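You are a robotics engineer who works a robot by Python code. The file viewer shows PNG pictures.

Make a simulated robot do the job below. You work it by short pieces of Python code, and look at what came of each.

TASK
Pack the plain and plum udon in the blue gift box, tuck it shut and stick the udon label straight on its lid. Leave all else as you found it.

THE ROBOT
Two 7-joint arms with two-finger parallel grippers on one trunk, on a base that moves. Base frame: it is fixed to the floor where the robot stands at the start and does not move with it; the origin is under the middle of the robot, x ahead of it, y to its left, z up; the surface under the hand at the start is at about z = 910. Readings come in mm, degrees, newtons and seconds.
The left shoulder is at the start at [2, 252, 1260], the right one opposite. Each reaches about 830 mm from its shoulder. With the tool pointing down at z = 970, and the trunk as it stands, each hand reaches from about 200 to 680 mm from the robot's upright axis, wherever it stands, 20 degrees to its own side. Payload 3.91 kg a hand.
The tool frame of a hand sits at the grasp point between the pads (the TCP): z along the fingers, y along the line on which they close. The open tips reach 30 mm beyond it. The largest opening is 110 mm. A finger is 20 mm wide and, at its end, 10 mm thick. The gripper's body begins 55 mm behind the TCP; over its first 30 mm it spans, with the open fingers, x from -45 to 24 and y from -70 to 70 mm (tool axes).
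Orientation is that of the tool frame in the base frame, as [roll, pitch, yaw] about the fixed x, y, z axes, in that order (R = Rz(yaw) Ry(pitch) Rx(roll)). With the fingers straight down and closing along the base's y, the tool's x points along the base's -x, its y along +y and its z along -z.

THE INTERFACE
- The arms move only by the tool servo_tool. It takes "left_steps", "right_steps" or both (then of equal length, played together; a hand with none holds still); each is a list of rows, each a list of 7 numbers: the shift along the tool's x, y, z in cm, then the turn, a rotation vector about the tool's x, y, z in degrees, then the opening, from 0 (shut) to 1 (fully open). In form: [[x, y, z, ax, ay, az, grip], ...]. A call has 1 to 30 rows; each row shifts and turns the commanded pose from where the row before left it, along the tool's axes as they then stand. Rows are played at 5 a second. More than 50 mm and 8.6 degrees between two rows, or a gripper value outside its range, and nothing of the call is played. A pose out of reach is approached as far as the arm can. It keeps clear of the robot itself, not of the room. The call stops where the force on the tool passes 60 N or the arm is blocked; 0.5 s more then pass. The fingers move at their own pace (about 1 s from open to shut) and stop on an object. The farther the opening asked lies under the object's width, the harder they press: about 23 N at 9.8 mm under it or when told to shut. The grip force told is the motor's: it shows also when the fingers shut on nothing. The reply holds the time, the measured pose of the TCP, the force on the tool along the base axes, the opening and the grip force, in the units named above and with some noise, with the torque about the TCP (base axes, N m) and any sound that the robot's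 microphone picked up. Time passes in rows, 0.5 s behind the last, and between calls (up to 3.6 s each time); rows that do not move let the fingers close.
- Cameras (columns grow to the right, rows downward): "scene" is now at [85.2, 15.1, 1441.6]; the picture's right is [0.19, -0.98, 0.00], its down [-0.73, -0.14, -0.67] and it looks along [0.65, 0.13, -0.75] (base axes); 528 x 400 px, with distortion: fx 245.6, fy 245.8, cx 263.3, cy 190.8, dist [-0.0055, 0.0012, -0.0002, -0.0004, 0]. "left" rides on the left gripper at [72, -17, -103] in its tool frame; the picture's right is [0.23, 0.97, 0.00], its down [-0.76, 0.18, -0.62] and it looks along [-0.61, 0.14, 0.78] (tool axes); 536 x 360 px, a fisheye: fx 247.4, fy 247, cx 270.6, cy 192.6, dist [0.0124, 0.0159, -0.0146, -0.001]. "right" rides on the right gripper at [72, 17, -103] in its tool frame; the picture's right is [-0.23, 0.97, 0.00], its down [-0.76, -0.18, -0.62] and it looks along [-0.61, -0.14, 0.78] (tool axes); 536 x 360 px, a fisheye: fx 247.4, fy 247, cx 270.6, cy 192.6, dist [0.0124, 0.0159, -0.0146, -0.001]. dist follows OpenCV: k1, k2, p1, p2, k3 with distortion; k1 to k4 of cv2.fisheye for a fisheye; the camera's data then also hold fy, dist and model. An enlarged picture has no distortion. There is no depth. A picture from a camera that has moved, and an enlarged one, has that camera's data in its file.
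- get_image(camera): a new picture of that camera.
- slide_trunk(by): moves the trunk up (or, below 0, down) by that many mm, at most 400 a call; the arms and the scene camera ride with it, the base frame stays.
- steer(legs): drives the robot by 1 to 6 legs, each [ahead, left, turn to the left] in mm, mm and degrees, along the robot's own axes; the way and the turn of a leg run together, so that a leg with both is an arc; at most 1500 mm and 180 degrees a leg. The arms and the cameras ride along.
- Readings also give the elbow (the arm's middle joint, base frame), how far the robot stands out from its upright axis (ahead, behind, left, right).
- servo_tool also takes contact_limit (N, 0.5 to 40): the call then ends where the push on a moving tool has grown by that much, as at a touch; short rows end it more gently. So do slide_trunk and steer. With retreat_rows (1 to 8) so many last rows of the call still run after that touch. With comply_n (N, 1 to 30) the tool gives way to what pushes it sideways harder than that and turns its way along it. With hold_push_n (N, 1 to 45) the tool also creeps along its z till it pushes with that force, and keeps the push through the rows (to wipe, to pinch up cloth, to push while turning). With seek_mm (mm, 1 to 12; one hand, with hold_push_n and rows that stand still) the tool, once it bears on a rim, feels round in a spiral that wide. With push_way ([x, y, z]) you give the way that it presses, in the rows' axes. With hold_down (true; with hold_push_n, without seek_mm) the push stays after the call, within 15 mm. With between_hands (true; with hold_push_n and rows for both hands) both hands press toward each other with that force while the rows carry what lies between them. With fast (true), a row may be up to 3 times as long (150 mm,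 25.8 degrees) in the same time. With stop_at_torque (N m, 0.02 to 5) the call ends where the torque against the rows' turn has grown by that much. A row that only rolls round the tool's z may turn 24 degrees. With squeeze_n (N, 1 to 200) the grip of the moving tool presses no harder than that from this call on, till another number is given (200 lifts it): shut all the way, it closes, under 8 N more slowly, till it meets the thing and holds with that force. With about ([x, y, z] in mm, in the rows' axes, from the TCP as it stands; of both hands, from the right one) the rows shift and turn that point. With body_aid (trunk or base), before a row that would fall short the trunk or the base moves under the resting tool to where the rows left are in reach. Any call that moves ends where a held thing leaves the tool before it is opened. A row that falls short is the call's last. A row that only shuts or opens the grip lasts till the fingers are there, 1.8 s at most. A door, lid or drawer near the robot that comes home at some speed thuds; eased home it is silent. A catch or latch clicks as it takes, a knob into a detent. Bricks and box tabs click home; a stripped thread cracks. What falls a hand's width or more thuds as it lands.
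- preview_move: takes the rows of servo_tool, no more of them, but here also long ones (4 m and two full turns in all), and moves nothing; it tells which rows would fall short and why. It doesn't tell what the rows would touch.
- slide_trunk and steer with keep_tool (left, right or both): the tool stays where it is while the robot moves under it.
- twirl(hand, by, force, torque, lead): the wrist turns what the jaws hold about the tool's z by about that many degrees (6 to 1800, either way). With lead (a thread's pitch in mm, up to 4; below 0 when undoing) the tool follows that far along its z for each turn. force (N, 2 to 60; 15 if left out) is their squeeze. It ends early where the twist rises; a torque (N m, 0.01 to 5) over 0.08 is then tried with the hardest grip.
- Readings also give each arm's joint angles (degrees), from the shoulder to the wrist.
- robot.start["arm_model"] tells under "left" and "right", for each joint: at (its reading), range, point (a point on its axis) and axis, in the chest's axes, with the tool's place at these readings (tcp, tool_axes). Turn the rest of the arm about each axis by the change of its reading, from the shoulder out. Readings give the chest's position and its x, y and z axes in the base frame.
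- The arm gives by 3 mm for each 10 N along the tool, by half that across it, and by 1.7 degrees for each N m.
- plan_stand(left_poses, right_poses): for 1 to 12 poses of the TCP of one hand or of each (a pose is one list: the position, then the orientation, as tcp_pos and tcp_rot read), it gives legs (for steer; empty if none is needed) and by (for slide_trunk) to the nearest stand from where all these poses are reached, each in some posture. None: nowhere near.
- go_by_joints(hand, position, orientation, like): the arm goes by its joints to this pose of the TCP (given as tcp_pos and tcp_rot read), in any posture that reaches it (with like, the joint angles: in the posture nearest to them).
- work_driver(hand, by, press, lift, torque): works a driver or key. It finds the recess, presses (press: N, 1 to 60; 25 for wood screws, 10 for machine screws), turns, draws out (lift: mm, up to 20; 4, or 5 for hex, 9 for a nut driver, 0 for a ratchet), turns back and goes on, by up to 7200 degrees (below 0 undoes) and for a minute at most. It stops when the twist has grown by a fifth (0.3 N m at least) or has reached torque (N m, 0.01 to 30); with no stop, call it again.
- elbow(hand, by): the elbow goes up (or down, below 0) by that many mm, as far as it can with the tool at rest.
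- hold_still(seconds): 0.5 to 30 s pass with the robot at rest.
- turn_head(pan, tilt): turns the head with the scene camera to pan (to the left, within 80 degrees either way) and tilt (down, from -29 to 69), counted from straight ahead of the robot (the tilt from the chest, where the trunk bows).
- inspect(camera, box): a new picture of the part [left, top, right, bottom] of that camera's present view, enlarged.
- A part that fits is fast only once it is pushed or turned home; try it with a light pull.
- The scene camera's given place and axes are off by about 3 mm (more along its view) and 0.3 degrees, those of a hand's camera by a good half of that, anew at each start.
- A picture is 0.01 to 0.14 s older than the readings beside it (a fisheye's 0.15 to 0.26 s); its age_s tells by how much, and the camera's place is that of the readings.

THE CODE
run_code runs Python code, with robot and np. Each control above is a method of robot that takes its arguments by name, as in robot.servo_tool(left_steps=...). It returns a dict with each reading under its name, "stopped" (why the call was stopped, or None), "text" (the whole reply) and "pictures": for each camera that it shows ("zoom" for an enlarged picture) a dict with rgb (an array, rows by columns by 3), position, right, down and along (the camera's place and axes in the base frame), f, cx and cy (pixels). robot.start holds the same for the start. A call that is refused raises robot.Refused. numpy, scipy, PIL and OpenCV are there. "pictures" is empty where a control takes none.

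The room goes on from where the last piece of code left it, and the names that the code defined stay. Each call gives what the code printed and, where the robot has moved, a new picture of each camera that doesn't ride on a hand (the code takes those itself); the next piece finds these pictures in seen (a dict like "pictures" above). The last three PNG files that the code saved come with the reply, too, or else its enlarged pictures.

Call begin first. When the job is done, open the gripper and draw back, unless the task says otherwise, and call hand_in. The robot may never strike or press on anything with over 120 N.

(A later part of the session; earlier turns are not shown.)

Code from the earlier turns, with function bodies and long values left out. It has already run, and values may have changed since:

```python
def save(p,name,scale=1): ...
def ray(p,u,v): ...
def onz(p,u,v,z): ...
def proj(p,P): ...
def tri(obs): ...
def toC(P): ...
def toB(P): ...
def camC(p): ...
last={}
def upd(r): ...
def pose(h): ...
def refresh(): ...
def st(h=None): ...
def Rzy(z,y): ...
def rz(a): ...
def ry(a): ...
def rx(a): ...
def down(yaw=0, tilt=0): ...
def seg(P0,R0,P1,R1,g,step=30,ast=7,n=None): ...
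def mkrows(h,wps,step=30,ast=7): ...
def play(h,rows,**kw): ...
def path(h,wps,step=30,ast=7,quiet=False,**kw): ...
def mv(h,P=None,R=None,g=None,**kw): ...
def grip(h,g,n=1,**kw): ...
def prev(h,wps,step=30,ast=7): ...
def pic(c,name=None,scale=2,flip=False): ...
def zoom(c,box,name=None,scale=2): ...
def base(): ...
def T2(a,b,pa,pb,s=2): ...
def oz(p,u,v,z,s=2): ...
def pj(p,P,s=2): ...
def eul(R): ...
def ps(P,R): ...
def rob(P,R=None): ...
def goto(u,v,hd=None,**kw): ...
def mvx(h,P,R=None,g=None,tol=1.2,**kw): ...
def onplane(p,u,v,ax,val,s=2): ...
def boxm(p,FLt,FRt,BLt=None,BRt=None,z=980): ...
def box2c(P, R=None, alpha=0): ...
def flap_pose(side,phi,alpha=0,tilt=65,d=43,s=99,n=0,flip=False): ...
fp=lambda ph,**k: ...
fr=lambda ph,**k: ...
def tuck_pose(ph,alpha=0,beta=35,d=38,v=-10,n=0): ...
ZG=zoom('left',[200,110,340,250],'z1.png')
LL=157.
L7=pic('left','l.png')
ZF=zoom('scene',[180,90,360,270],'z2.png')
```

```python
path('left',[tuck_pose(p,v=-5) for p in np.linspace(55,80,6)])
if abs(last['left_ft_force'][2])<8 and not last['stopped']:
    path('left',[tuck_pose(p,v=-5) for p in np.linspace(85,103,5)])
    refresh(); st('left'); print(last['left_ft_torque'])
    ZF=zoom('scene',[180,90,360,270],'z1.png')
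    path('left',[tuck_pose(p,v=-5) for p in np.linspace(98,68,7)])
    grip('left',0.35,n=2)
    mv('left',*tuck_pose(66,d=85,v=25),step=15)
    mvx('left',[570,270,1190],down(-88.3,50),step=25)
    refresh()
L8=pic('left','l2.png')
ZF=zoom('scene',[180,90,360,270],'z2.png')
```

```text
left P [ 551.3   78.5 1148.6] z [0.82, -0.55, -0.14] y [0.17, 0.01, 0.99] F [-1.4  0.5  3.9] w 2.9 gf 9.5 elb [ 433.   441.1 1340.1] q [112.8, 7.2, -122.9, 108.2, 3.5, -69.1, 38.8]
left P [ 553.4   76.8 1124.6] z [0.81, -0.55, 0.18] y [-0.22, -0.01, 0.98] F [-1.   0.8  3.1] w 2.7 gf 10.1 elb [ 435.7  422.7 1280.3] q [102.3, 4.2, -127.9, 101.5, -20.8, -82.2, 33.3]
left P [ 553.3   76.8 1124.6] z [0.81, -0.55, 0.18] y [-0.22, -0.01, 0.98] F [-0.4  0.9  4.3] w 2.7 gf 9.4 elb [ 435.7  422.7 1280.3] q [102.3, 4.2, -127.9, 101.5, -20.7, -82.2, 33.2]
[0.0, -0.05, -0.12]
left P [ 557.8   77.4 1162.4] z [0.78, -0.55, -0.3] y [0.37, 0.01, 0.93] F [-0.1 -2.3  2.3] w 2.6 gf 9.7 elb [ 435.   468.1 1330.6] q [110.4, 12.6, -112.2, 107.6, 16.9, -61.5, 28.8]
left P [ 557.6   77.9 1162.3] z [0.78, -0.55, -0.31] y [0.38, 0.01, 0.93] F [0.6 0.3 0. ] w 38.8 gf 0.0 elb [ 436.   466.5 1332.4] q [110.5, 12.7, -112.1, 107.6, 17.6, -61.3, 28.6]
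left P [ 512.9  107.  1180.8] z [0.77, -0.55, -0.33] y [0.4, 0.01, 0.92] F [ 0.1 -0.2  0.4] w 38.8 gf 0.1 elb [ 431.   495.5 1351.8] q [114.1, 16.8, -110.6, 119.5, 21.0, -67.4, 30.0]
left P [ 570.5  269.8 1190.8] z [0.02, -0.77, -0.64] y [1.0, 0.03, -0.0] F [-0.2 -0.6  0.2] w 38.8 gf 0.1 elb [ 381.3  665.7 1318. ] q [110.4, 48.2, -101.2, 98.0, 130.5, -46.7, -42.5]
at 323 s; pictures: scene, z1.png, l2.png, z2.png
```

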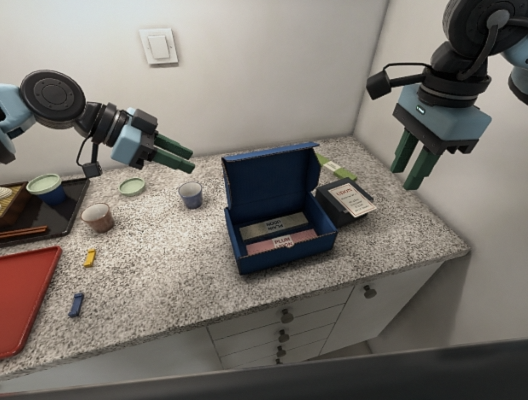

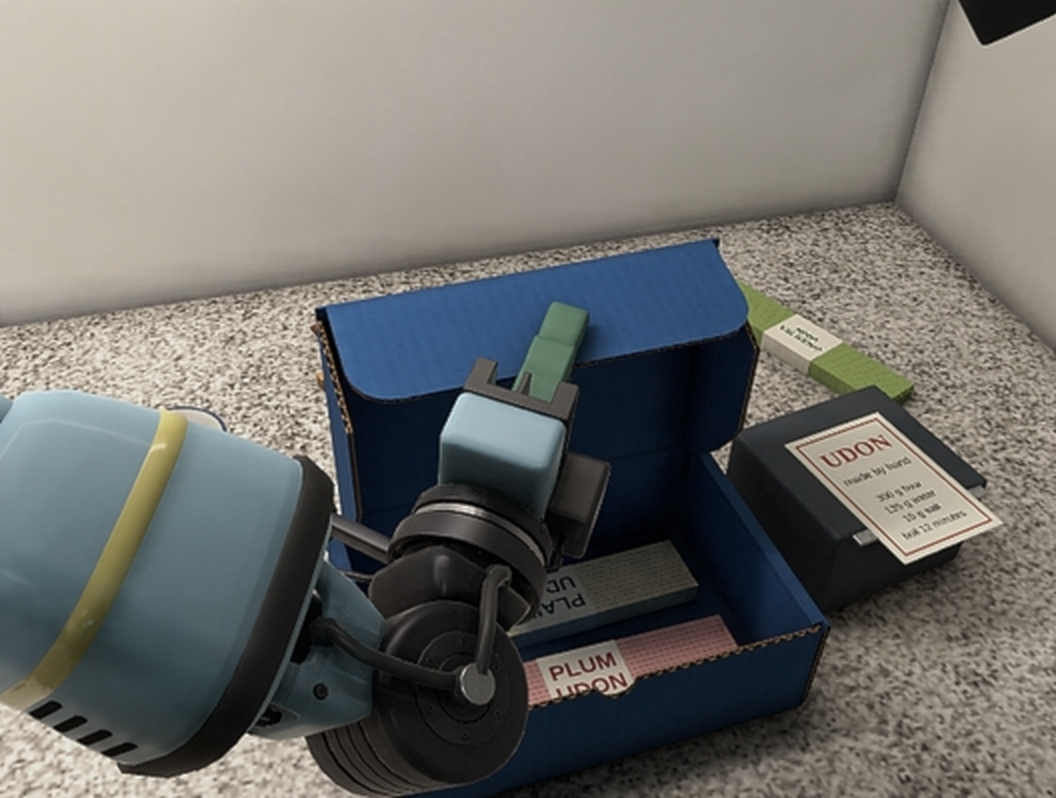

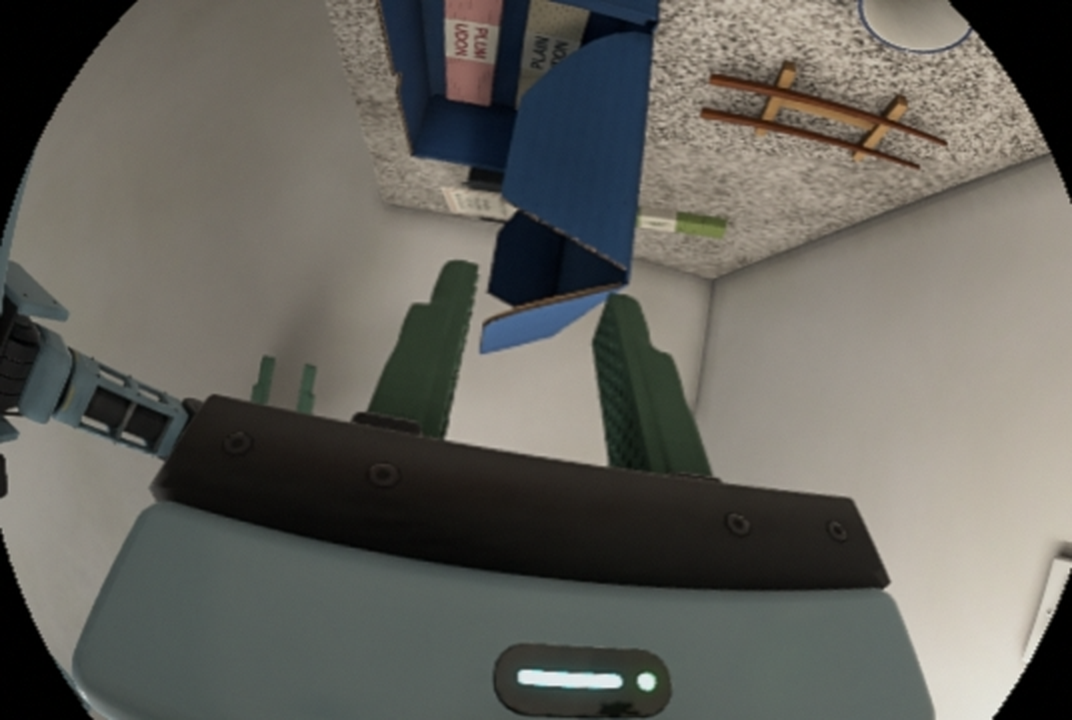

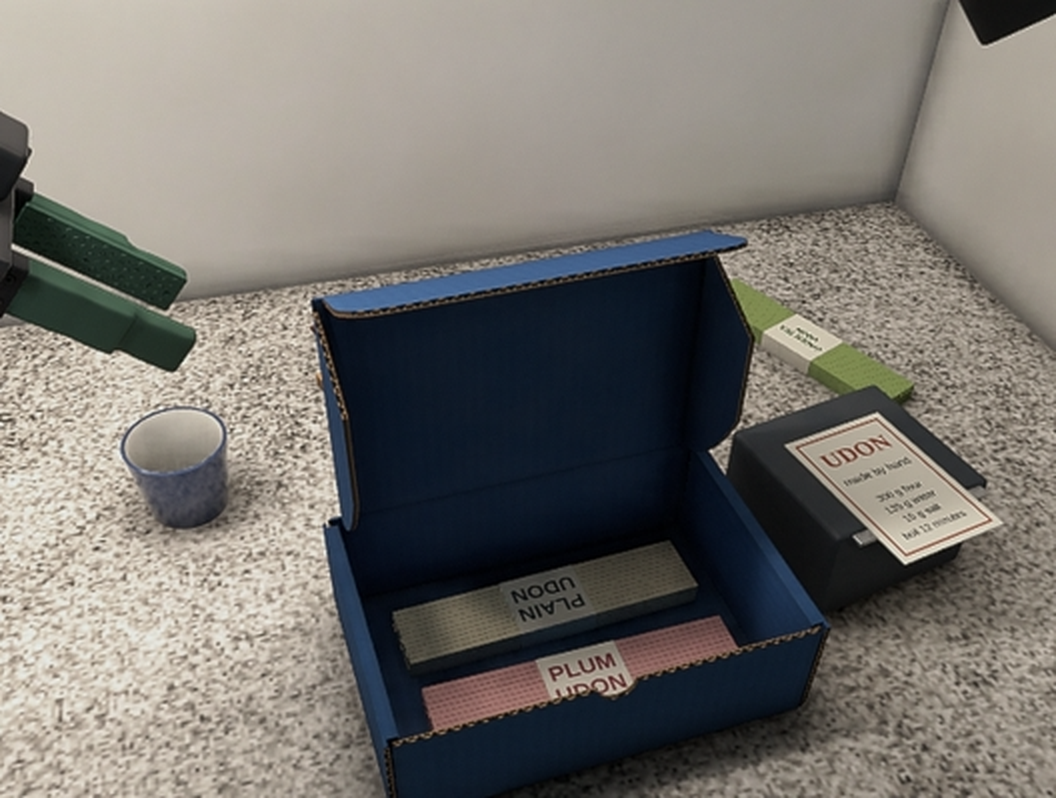

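```python
boxm(ZF,(385,743),(831,626),(325,524))
print('lidTL',T2((629,285),(313,301),L8,ZF),'BL',oz(L8,658,20,981))
mv('left',[600,330,1150],down(-30,10),g=1.0,step=25)
goto(90,215,-30,keep_tool='both')
upd(robot.turn_head(pan=15,tilt=45))
ZF=zoom('scene',[170,90,350,270],'z2.png')
```

```text
FL [457.1 184.9 980. ] FR [465.4 -65.3 980. ] yaw 1.9 [615.8 191.2 980. ] 
lidTL (array([ 618.6,  180.1, 1138. ]), [0.6, 0.6]) BL [613.3 190.9 981. ]
left P [ 598.6  330.9 1151.2] z [0.15, -0.08, -0.98] y [0.5, 0.87, 0.01] F [-0.2 -0.1  0.1] w 109.7 gf 0.1 elb [ 391.3  589.2 1405.3] q [128.6, 32.2, -123.9, 92.4, 111.4, -66.5, 30.4]
left P [ 599.5  330.9 1148.4] z [0.15, -0.09, -0.98] y [0.5, 0.87, 0.0] F [ 0.2 -0.  -0.6] w 109.7 gf 0.1 elb [ 460.7  632.5 1363.8] q [145.9, 67.0, -135.0, 119.6, 98.9, -76.3, 45.7]
right P [ 380.2  -82.3 1241.2] z [0.02, 0.0, -1.0] y [0.98, -0.18, 0.02] F [0.  1.  0.5] w 32.7 gf 0.1 elb [ 136.4 -264.1 1365.1] q [115.7, 29.7, -85.7, 100.2, -71.3, 99.6, -37.0]
base [ 84.9 215.3] hd -30.2 out [464.0, 280.0, 627.0, 455.0] trunk [-517.0, -2.0] chest [  69.2  226.2 1263.1]
at 331 s; pictures: scene, z2.png
```

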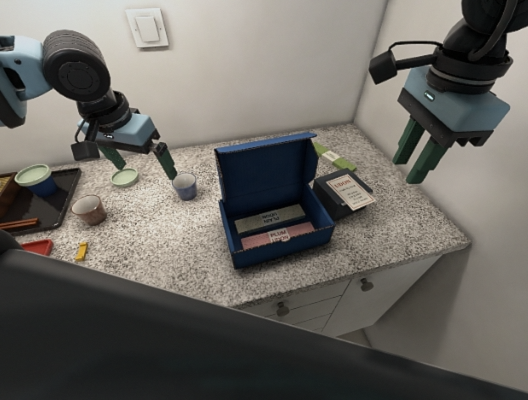

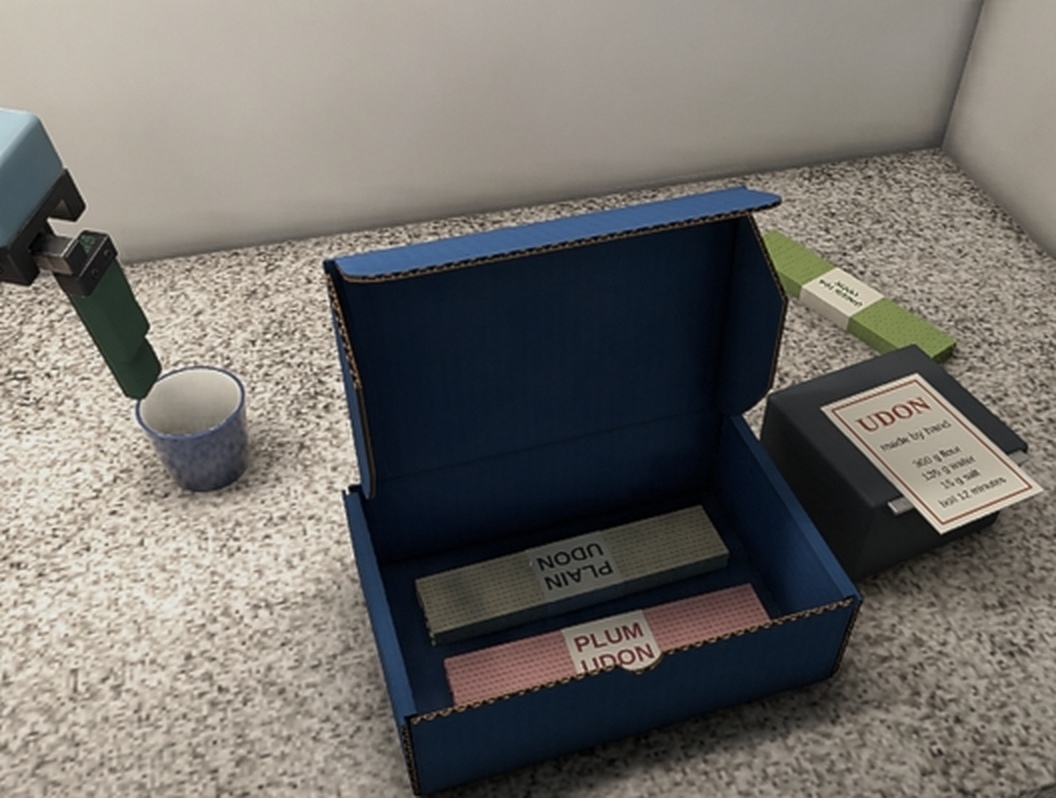

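```python
boxm(ZF,(404,718),(862,597),(343,491))
BX=dict(H=np.array([618.5,66.]),psi=1.9)
def lidpt(x,s,alpha):  # box-frame point of lid-frame (x,s)
    return ry(-alpha)@np.array([x,0,s])
def Bpose(pB,tau,w,v=-20):
    R=ry(-tau)@down(-90)
    P=np.array([pB[0],v,pB[2]])-w/2*R[:,1]-30*R[:,2]
    Pc,Rc=box2c(P,R); return Pc,Rc,w/110
def pinch(alpha,phi,a=32,b=35,v=-20,extra=0):
    f=np.array([-np.sin(np.radians(phi)),0,np.cos(np.radians(phi))]); n=np.array([f[2],0,-f[0]])
    pA=ry(-alpha)@(np.array([0,0,LL])+a*f+1.5*n); pB=lidpt(1.5,LL-b,alpha)
    d=pB-pA; w=np.linalg.norm(d); tau=np.degrees(np.arctan2(d[2],d[0]))
    return pB,tau,w+extra
for al,ph in ((62,63),(62,90),(62,111),(67,111),(73,106)): print(al,ph,*pinch(al,ph))
wp=[([470,20,1240],down(-88,0),1.0),Bpose([16,0,225],12,110),Bpose([16,0,128],12,110)]+[Bpose(lidpt(1.5,125,a),0,110) for a in (10,30,45,62)]+[Bpose(*pinch(62,p)) for p in (63,111)]
prev('right',wp)
```

```text
FL [457.7 184.  980. ] FR [465.8 -64.7 980. ] yaw 1.9 [615.3 192.1 980. ] 
62 63 [-107.     0.    58.6] 1.970219208270035 58.7153137906085
62 90 [-107.     0.    58.6] 14.545968325472906 49.54291069366031
62 111 [-107.     0.    58.6] 23.99987598740095 40.49713711507787
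67 111 [-111.7    0.    49. ] 28.999875987400934 40.49713711507789
73 106 [-116.2    0.    37.1] 32.789802409985526 42.78465019086519
every row is in reach
at 331 s; pictures: scene
```

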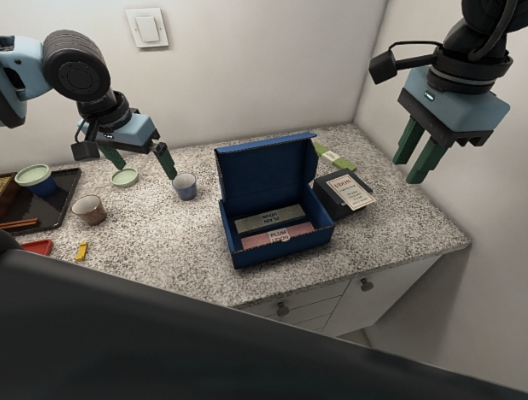

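```python
path('right',[([470,20,1245],down(-88,0),1.0),Bpose([18,0,228],12,110)],step=25,squeeze_n=200)
mvx('right',*Bpose([18,0,200],12,110))
R6=pic('right','r.png')
mvx('right',*Bpose([18,0,130],12,110),step=12)
refresh()
R7=pic('right','r2.png')
ZF=zoom('scene',[170,60,370,270],'z2.png')
```

```text
right P [ 576.8   44.1 1230.9] z [0.22, 0.0, -0.98] y [0.98, 0.04, 0.22] F [ 0.3  0.6 -0.4] w 109.8 gf 0.2 elb [ 265.1  -94.7 1357.1] q [112.7, -7.6, -87.1, 54.0, -83.8, 89.4, -59.7]
right P [ 578.1   44.4 1198.7] z [0.21, 0.0, -0.98] y [0.98, 0.04, 0.21] F [-0.5  0.1 -0.9] w 109.8 gf 0.1 elb [ 272.1 -100.  1337.1] q [110.0, -6.7, -88.6, 56.6, -85.1, 87.1, -58.2]
right P [ 577.4   44.8 1128.3] z [0.21, 0.01, -0.98] y [0.98, 0.03, 0.21] F [ 0.4 -0.2  0.5] w 109.8 gf 0.0 elb [ 271.9 -116.3 1303.8] q [103.7, -4.8, -92.2, 61.7, -88.9, 80.9, -54.8]
at 339 s; pictures: scene, r.png, r2.png, z2.png
```

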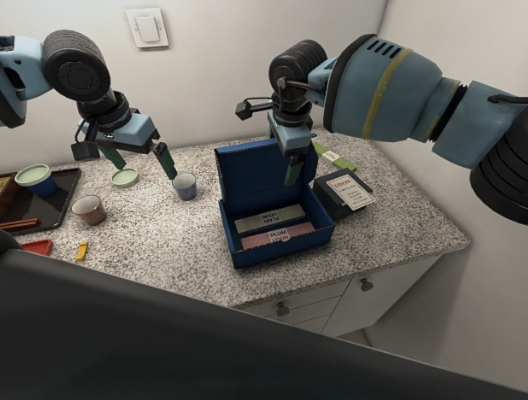

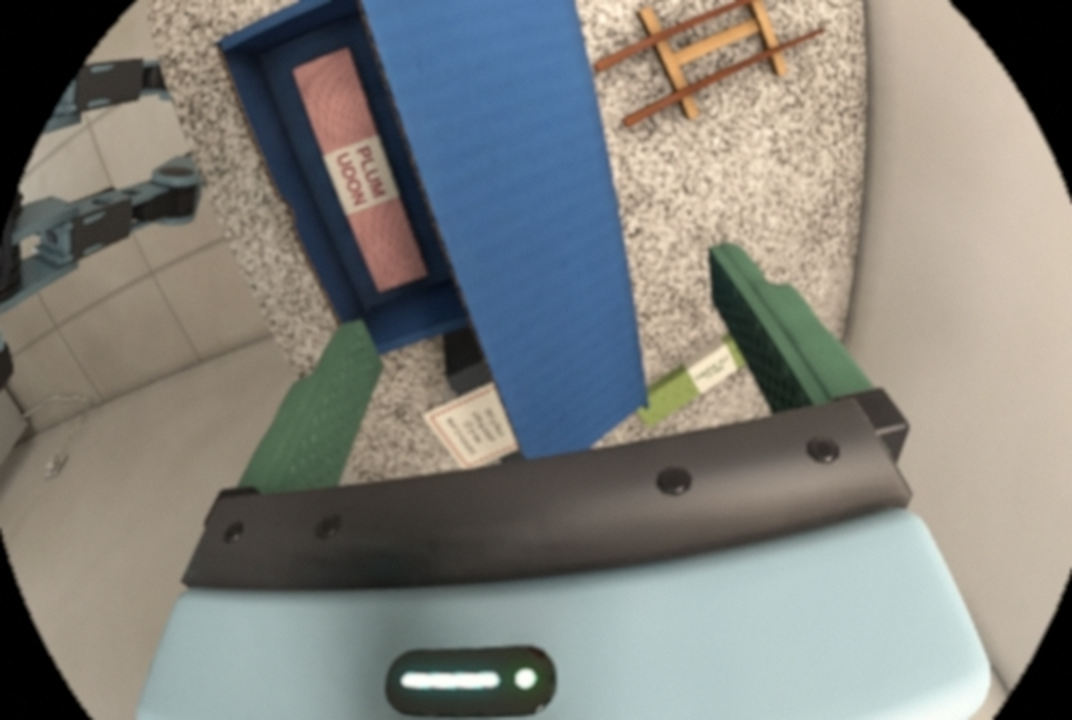

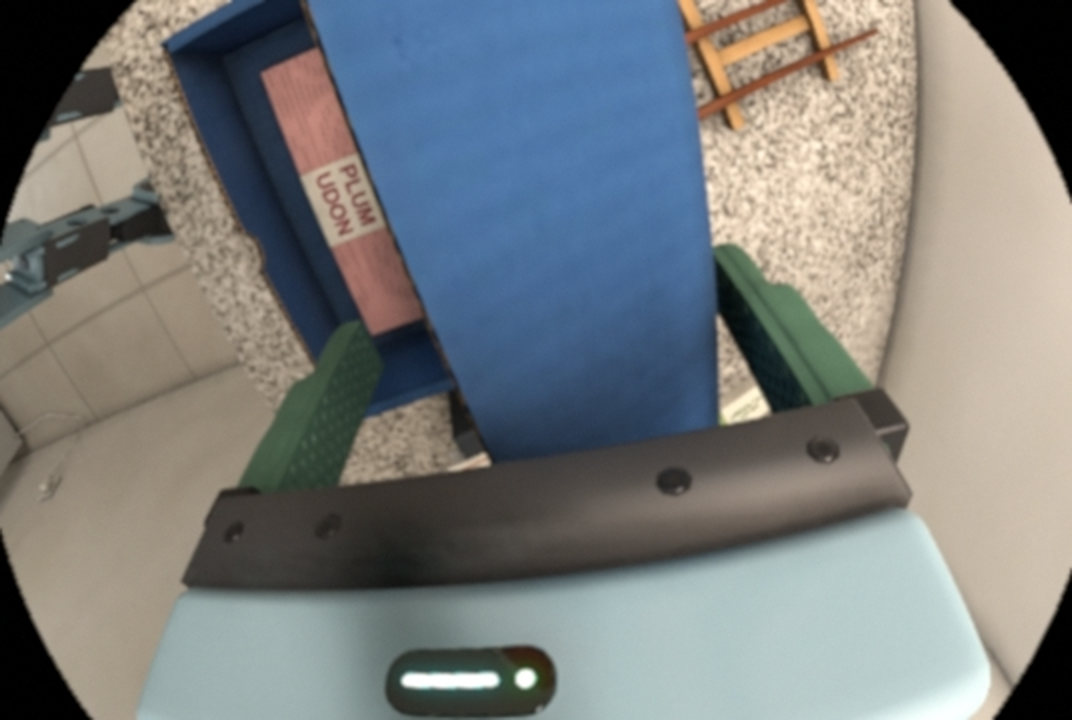

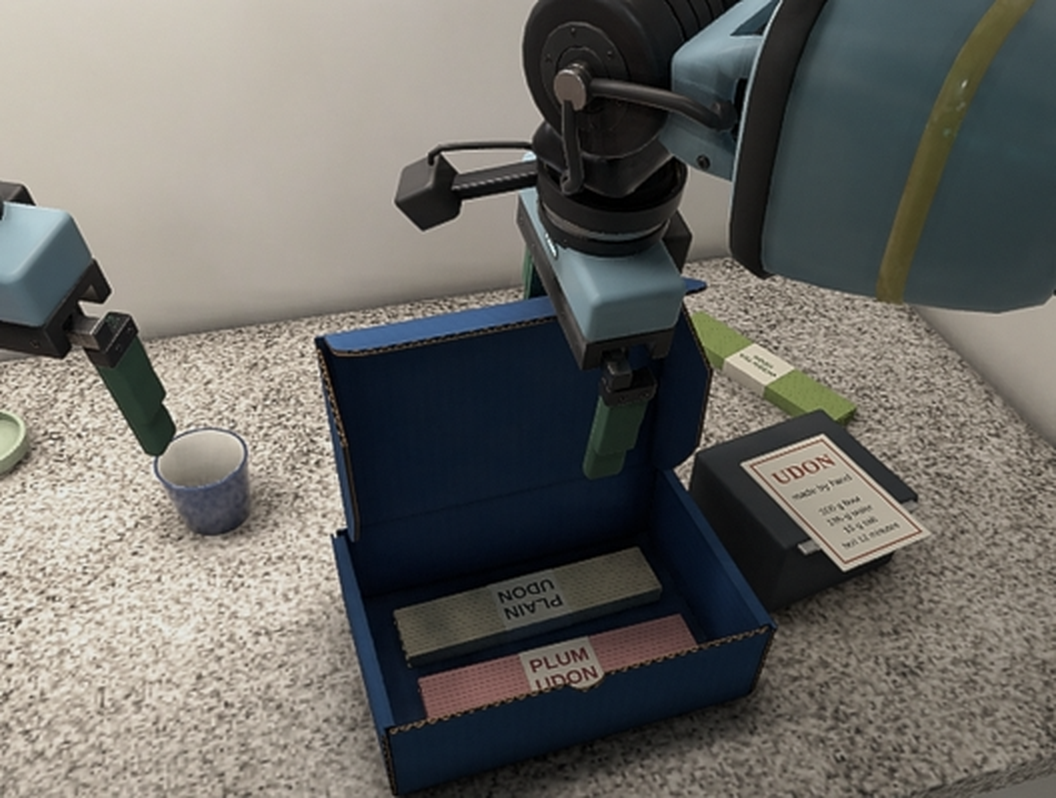

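```python
wp=[Bpose([8,0,127],6,110,v=-12)]+[Bpose(lidpt(1.5,125,a),0,110,v=-10) for a in np.arange(0,41,4)]
path('right',wp,step=10)
refresh()
L8=pic('left','l.png')
ZF=zoom('scene',[170,60,370,270],'z2.png')
```

```text
right P [ 484.4   51.  1107.8] z [0.0, -0.0, -1.0] y [1.0, 0.04, 0.0] F [ 1.8 -0.1  1.5] w 109.9 gf 0.3 elb [ 251.3 -155.3 1303.8] q [103.7, 2.5, -93.4, 80.7, -82.4, 88.2, -44.5]
at 342 s; pictures: scene, l.png, z2.png
```

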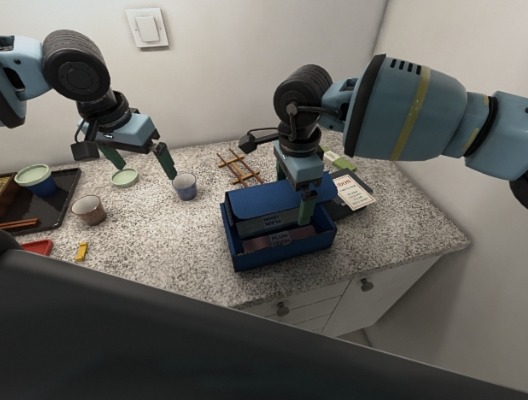

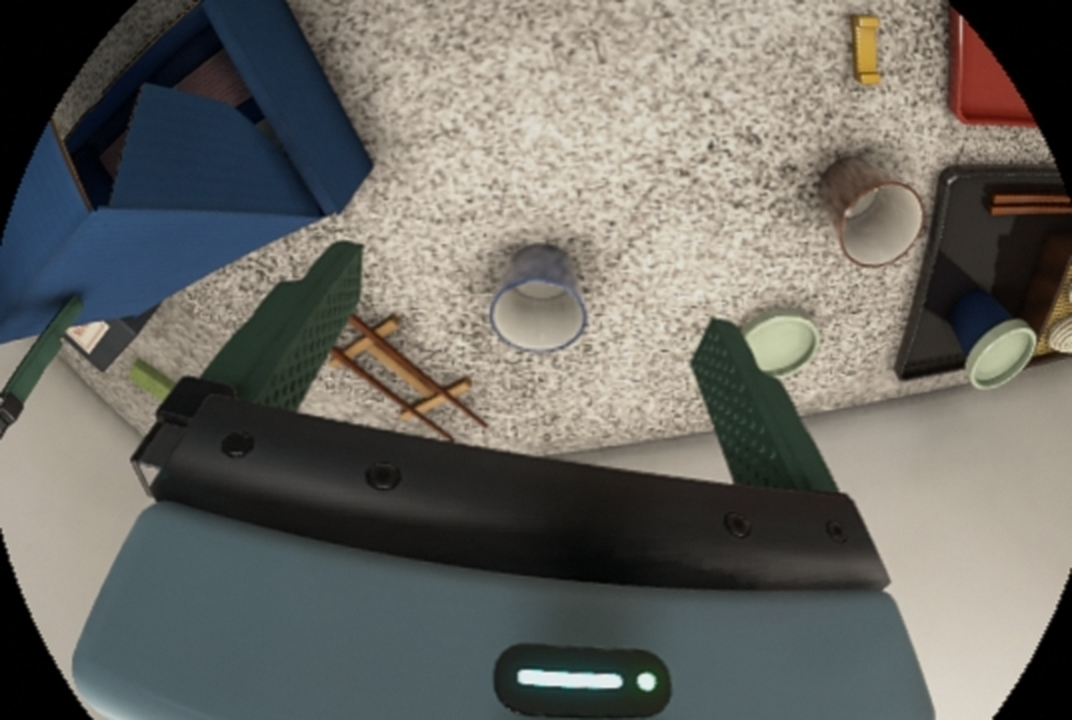

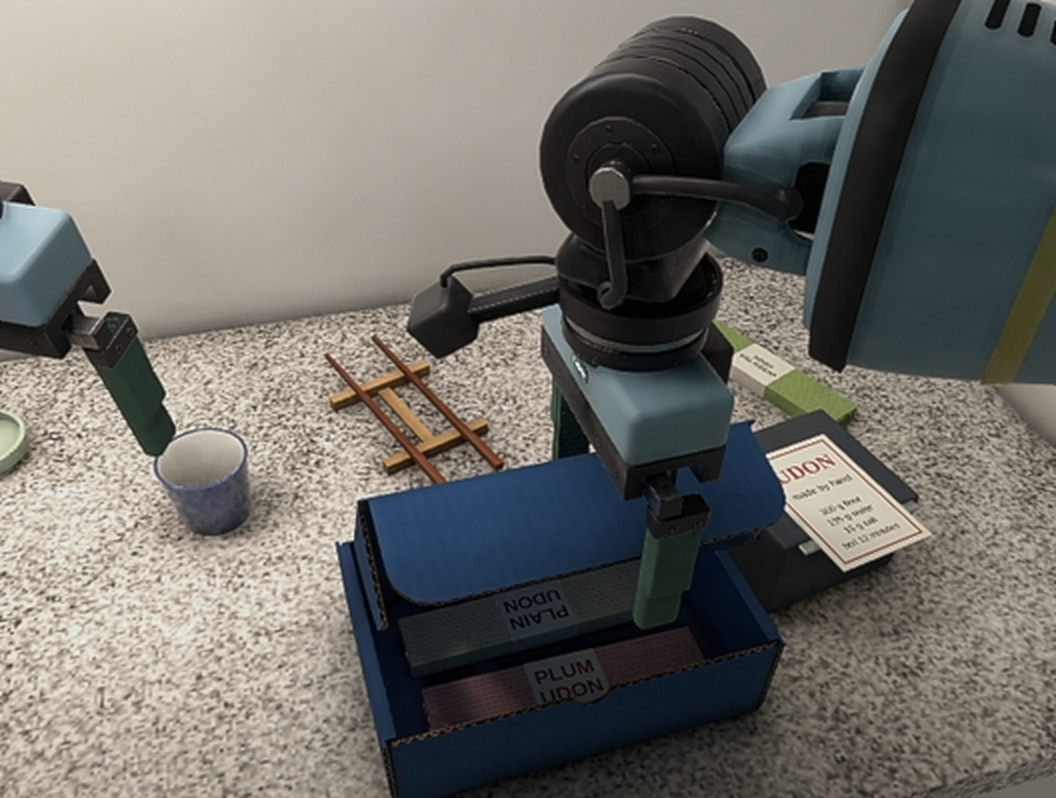

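```python
def setbox(p,FL,FR,dv=6.0):
    a=oz(p,*FL,980);b=oz(p,*FR,980);d=a-b;psi=np.degrees(np.arctan2(-d[0],d[1]))
    c=(a+b)/2; H=c[:2]+157.3*np.array([np.cos(np.radians(psi)),np.sin(np.radians(psi))])+[0,1.0]
    BX.update(H=H,psi=psi); print('FL',a,'FR',b,'H',H,'psi',round(psi,2))
setbox(ZF,(387,744),(783,641))
print(T2((95,209),(357,501),L8,ZF))
wp=[Bpose(lidpt(1.5,123,a),0,110,v=-10) for a in np.arange(39,61,3)]
path('right',wp,step=10)
refresh()
L8=pic('left','l.png')
ZF=zoom('scene',[200,140,370,290],'z2.png')
```

```text
FL [448.2 183.9 980. ] FR [454.2 -63.3 980. ] H [608.5  65.2] psi 1.4
(array([ 511.1,  176.7, 1109.8]), [0.4, 0.4])
right P [ 447.8   52.1 1074. ] z [0.0, 0.0, -1.0] y [1.0, 0.03, 0.0] F [1.1 1.1 1.8] w 109.9 gf 0.6 elb [ 244.6 -178.6 1287.1] q [101.3, 7.1, -95.5, 91.7, -85.2, 84.8, -37.4]
at 345 s; pictures: scene, l.png, z2.png
```

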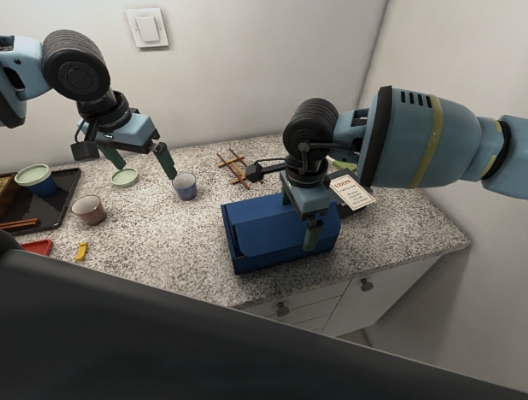

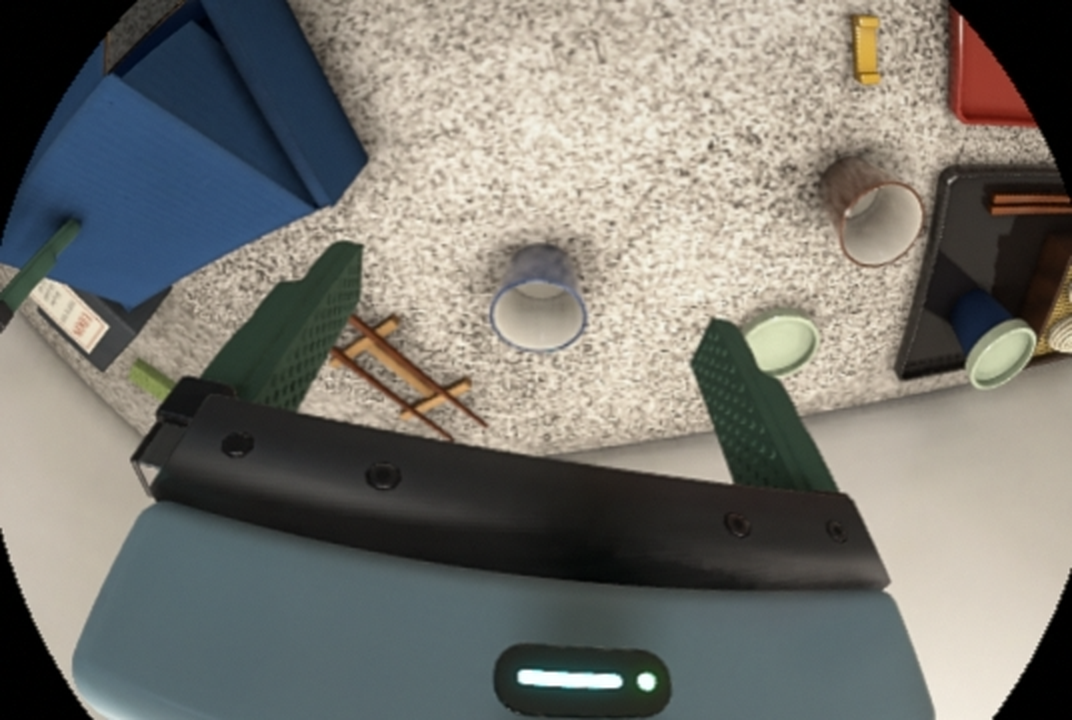

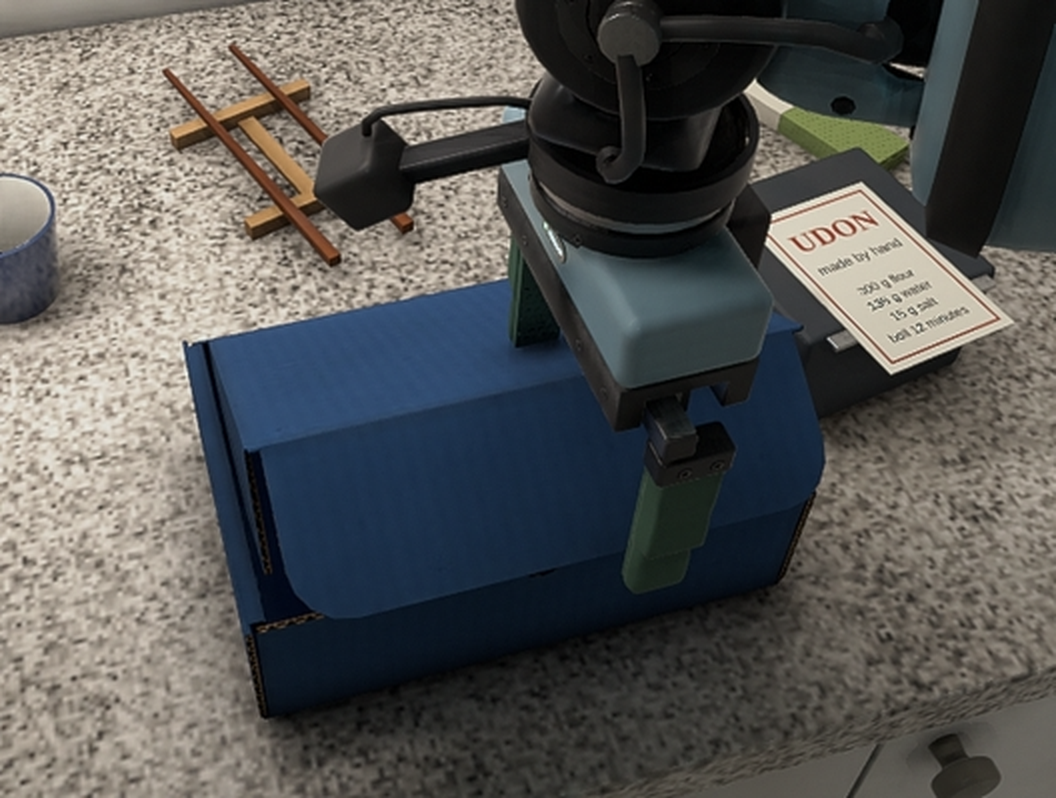

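```python
print('FLt',oz(ZF,245,626,980),'FLb',oz(ZF,263,716,909),'FRb',oz(ZF,781,583,909),'BLt',oz(ZF,184,345,981),T2((333,204),(184,345),L8,ZF),'crease',T2((110,73),(244,451),L8,ZF),'BLb',oz(L8,368,159,909),'BRt',oz(L8,130,308,982))
prev('left',[([650,230,1100],down(1.5)),([640,105,1080],down(1.5)),([625,105,962],down(1.5))])
```

```text
FLt [444.3 186.9 980. ] FLb [441. 186. 909.] FRb [442.1 -61.3 909. ] BLt [598.8 188.9 981. ] (array([597.9, 189.5, 980.6]), [1.2, 1.2]) crease (array([ 463.4,  176.7, 1064.6]), [1.3, 1.3]) BLb [597.1 189.5 909. ] BRt [597.4 -55.9 982. ]
every row is in reach
at 345 s; pictures: scene
```

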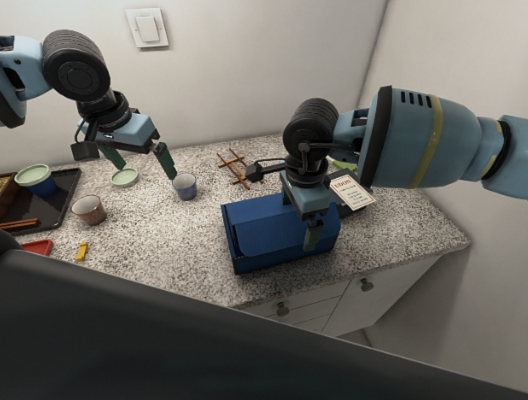

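```python
BX.update(H=np.array([598.5,65.]),psi=0.2)
wp=[([630,300,1130],down(-100)),([640,230,1100],down(-179.8)),([632,100,1070],down(-179.8))]
prev('left',wp+[([625,100,966],down(-179.8)),([610,100,966],down(-179.8))])
path('left',wp,step=25)
refresh()
L8=pic('left','l.png')
```

```text
every row is in reach
left P [ 631.5  100.2 1078.3] z [0.01, -0.01, -1.0] y [0.01, -1.0, 0.01] F [ 0.3 -0.1  0.7] w 109.7 gf 0.0 elb [ 539.4  392.3 1324.7] q [109.4, 27.0, -110.7, 78.6, 104.4, -77.9, -101.5]
at 352 s; pictures: scene, l.png
```

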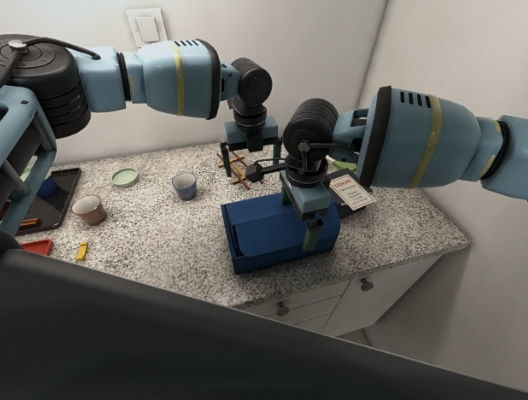

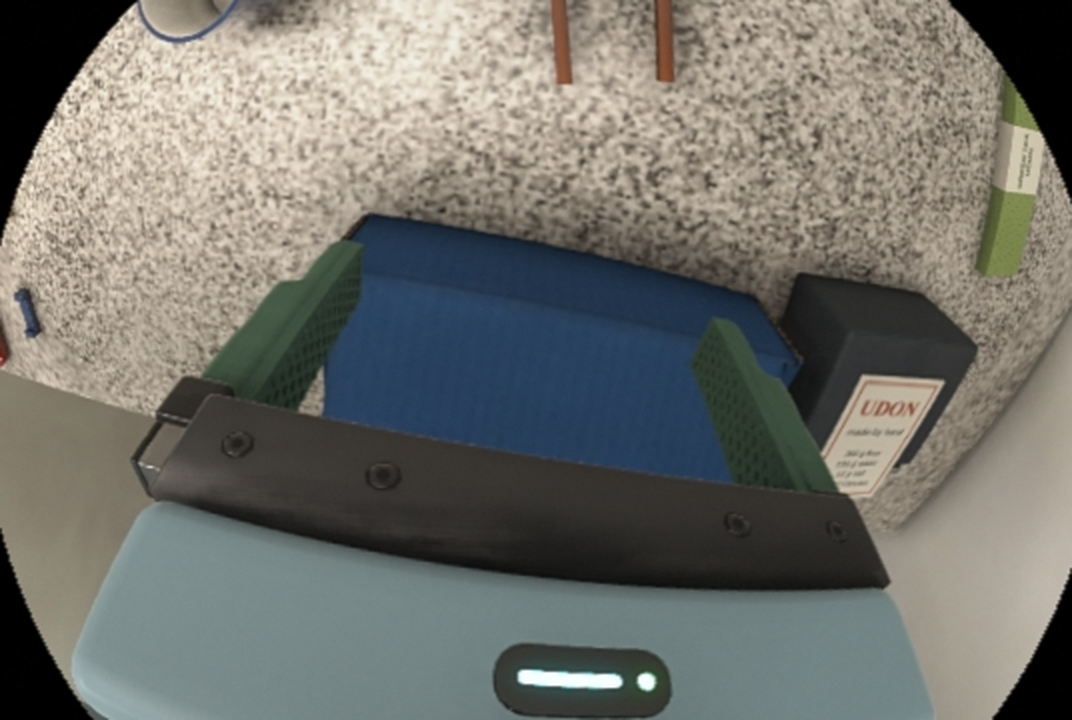

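```python
print(oz(L8,368,214,909),oz(L8,752,295,909),oz(L8,803,360,981))
mvx('left',[626,85,1040],down(-179.8),step=20)
mvx('left',[622,85,966],down(-179.8),step=15,contact_limit=4)
L9=pic('left','l.png')
mvx('left',[610.5,85,966],down(-179.8),step=4,contact_limit=4)
refresh(); st()
L9=pic('left','l2.png')
ZF=zoom('scene',[200,140,370,290],'z2.png')
```

```text
[596.1 194.7 909. ] [599.3 -51.5 909. ] [599.1 -56.4 981. ]
left P [ 625.9   84.7 1041. ] z [-0.0, 0.0, -1.0] y [0.01, -1.0, -0.0] F [ 0.3 -0.2  0. ] w 109.7 gf 0.0 elb [ 537.8  372.9 1304.3] q [105.9, 23.8, -112.2, 75.7, 103.5, -75.1, -101.1]
left P [622.8  84.4 965.9] z [0.0, -0.0, -1.0] y [0.0, -1.0, 0.0] F [0.2 0.5 0.1] w 109.7 gf 0.1 elb [ 540.1  361.  1265.2] q [99.1, 22.3, -114.5, 73.9, 99.2, -68.3, -100.4]
left P [609.9  85.1 966.7] z [-0.0, -0.01, -1.0] y [0.0, -1.0, 0.01] F [ 0.5  0.1 -0.4] w 109.7 gf 0.1 elb [ 541.6  368.8 1265.3] q [99.3, 23.0, -114.3, 77.0, 98.5, -67.9, -98.0]
left P [609.7  85.4 966.3] z [-0.0, -0.0, -1.0] y [0.0, -1.0, 0.0] F [-0.4  0.2 -1. ] w 109.7 gf 0.0 elb [ 541.6  368.8 1265.3] q [99.3, 23.1, -114.4, 77.1, 98.5, -67.9, -98.0]
right P [ 447.6   52.  1073.6] z [-0.0, 0.0, -1.0] y [1.0, 0.02, 0.0] F [-0.1  1.8  0.4] w 109.9 gf 0.2 elb [ 242.5 -180.2 1289.3] q [101.3, 7.1, -95.5, 91.5, -85.2, 85.0, -37.5]
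at 362 s; pictures: scene, l.png, l2.png, z2.png
```

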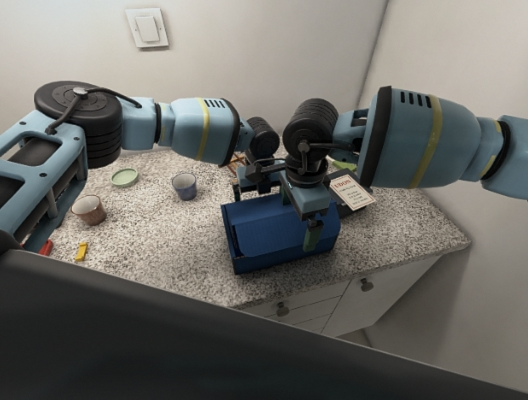

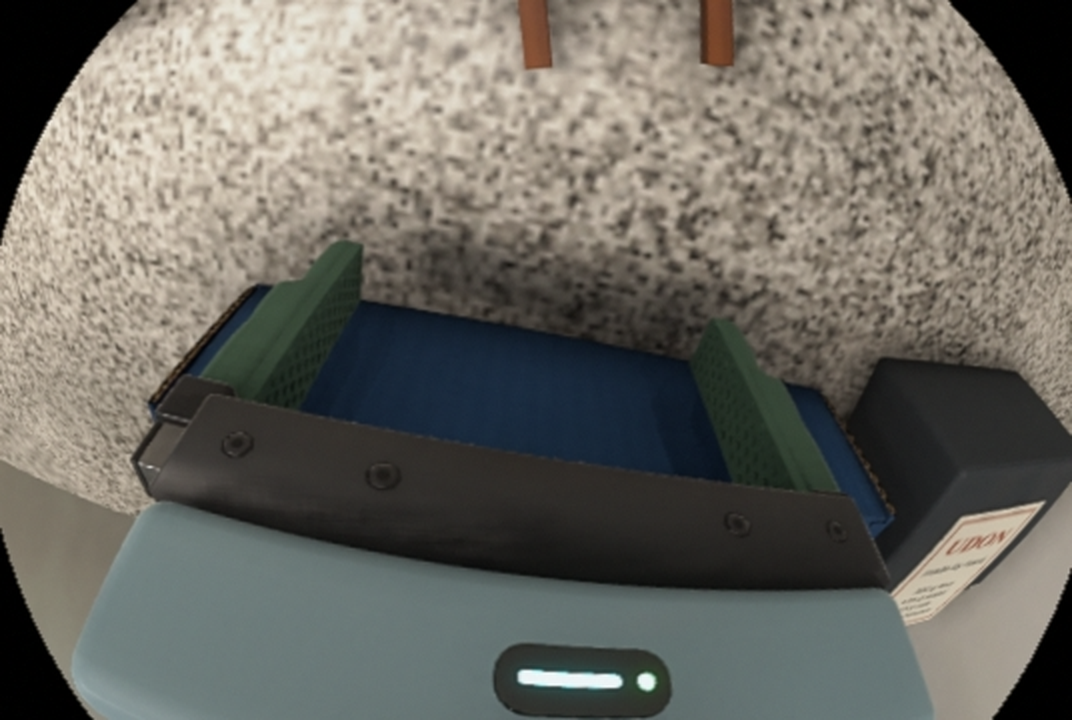

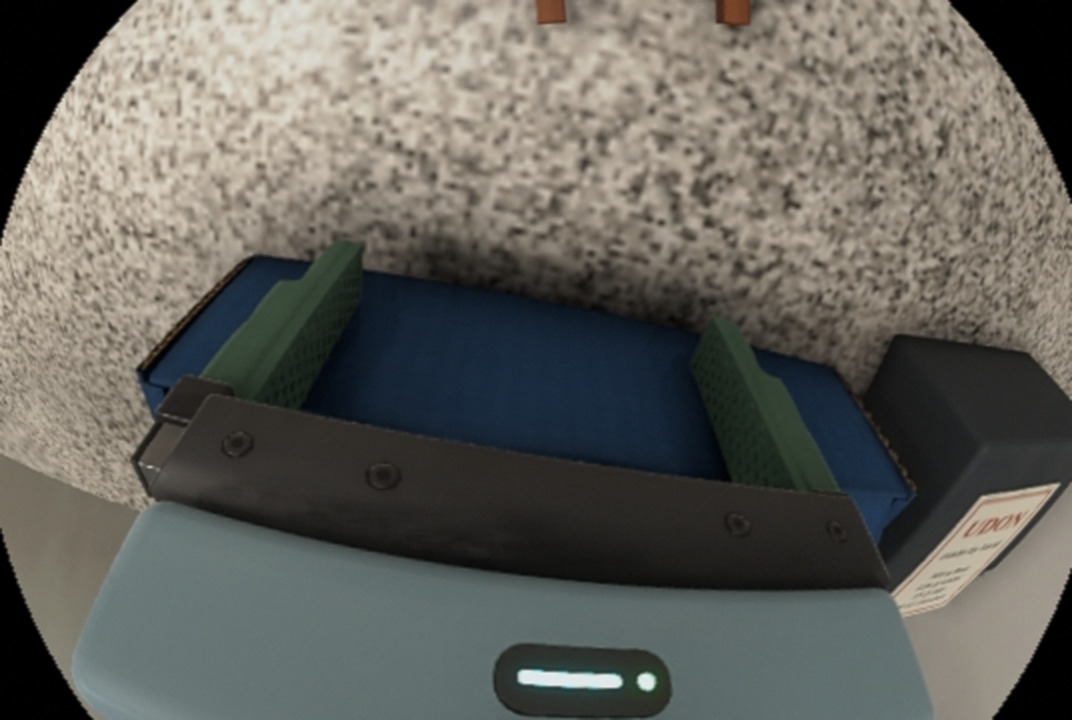

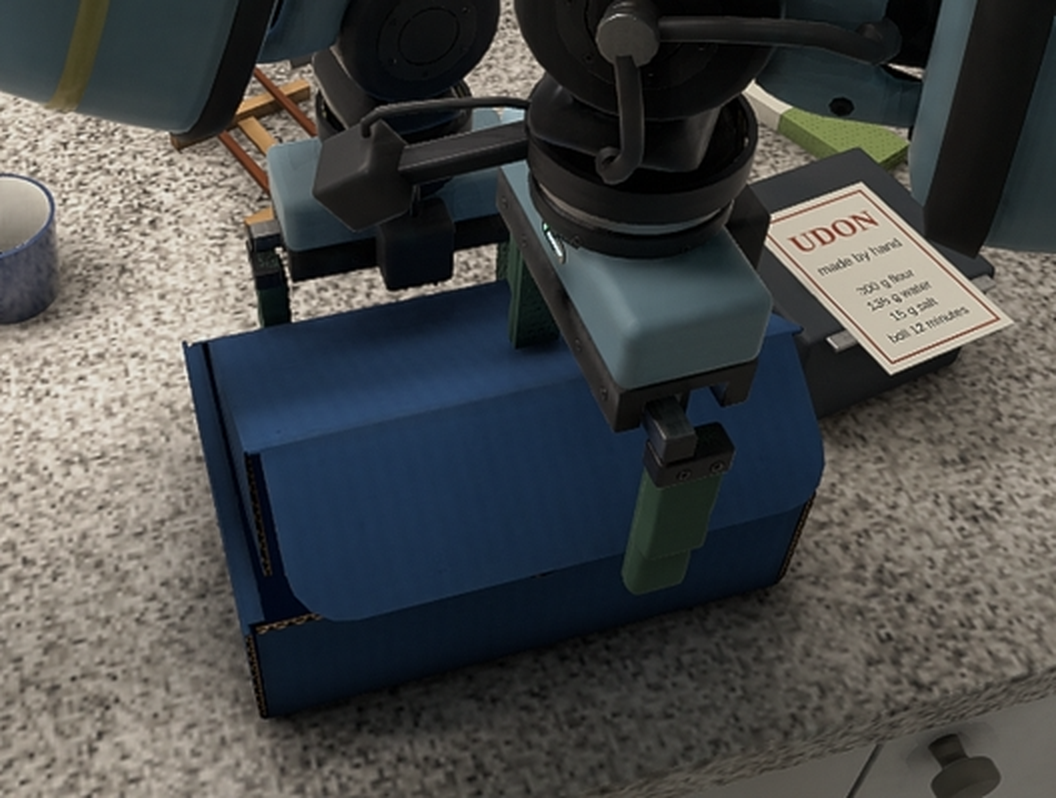

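```python
BX.update(H=np.array([598.5,65.]),psi=0.3)
VP=-12.
pB,tau,w=pinch(60,63,b=42.4); print(pB,tau,w)
wp=[Bpose(lidpt(1.5,114.6,59),0,110,v=VP)]+[Bpose(pB,tau*(110-ww)/(110-w),ww,v=VP) for ww in np.linspace(104,w+2,8)]
path('right',wp,step=10)
R6=pic('right','r.png')
for ph in (75,86,95):
    pB,tau,w=pinch(60,ph,b=42.4); print(ph,tau,w)
    mv('right',*Bpose(pB,tau,w,v=VP),step=3,ast=2)
refresh(); st()
R7=pic('right','r2.png')
ZF=zoom('scene',[200,140,370,290],'z2.png')
```

```text
[-98.5   0.   58.6] -3.2785146585137195 65.23065474946003
right P [ 466.7   51.5 1072.1] z [-0.05, 0.0, -1.0] y [1.0, 0.0, -0.05] F [ 1.  -0.4 -0.6] w 67.3 gf 0.6 elb [ 254.9 -160.  1282.1] q [100.5, 3.5, -95.4, 83.2, -83.0, 87.2, -41.1]
75 1.560223063476163 61.18023634732839
right P [ 468.8   53.3 1069.1] z [0.01, 0.0, -1.0] y [1.0, 0.0, 0.01] F [-2.1  1.1  1. ] w 61.8 gf 0.9 elb [ 251.1 -167.5 1282.7] q [100.6, 4.6, -95.7, 86.4, -86.0, 84.3, -39.0]
86 5.8395701339487145 56.90249167688709
right P [ 468.2   52.2 1067.6] z [0.1, -0.0, -0.99] y [0.99, 0.01, 0.1] F [-3.   0.6  1.7] w 57.3 gf 0.9 elb [ 246.7 -176.  1285.5] q [100.9, 6.6, -96.4, 91.2, -90.5, 80.7, -35.8]
95 9.186849191442107 53.03298062466785
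right P [ 469.3   52.7 1064.7] z [0.15, -0.0, -0.99] y [0.99, 0.01, 0.15] F [-5.5  0.2  2.9] w 54.5 gf 1.8 elb [ 241.9 -181.  1283.2] q [100.8, 7.7, -96.8, 93.6, -93.3, 78.6, -34.0]
left P [609.7  85.1 965.4] z [-0.0, -0.01, -1.0] y [0.01, -1.0, 0.01] F [3.1 0.8 0.7] w 109.7 gf 0.0 elb [ 541.6  368.8 1265.3] q [99.3, 23.1, -114.3, 77.1, 98.5, -67.9, -97.8]
right P [ 469.3   52.7 1064.5] z [0.15, -0.0, -0.99] y [0.99, 0.01, 0.15] F [-4.4  0.5  2.6] w 54.5 gf 1.7 elb [ 241.9 -181.  1283.2] q [100.8, 7.7, -96.8, 93.6, -93.3, 78.6, -34.0]
at 368 s; pictures: scene, r.png, r2.png, z2.png
```

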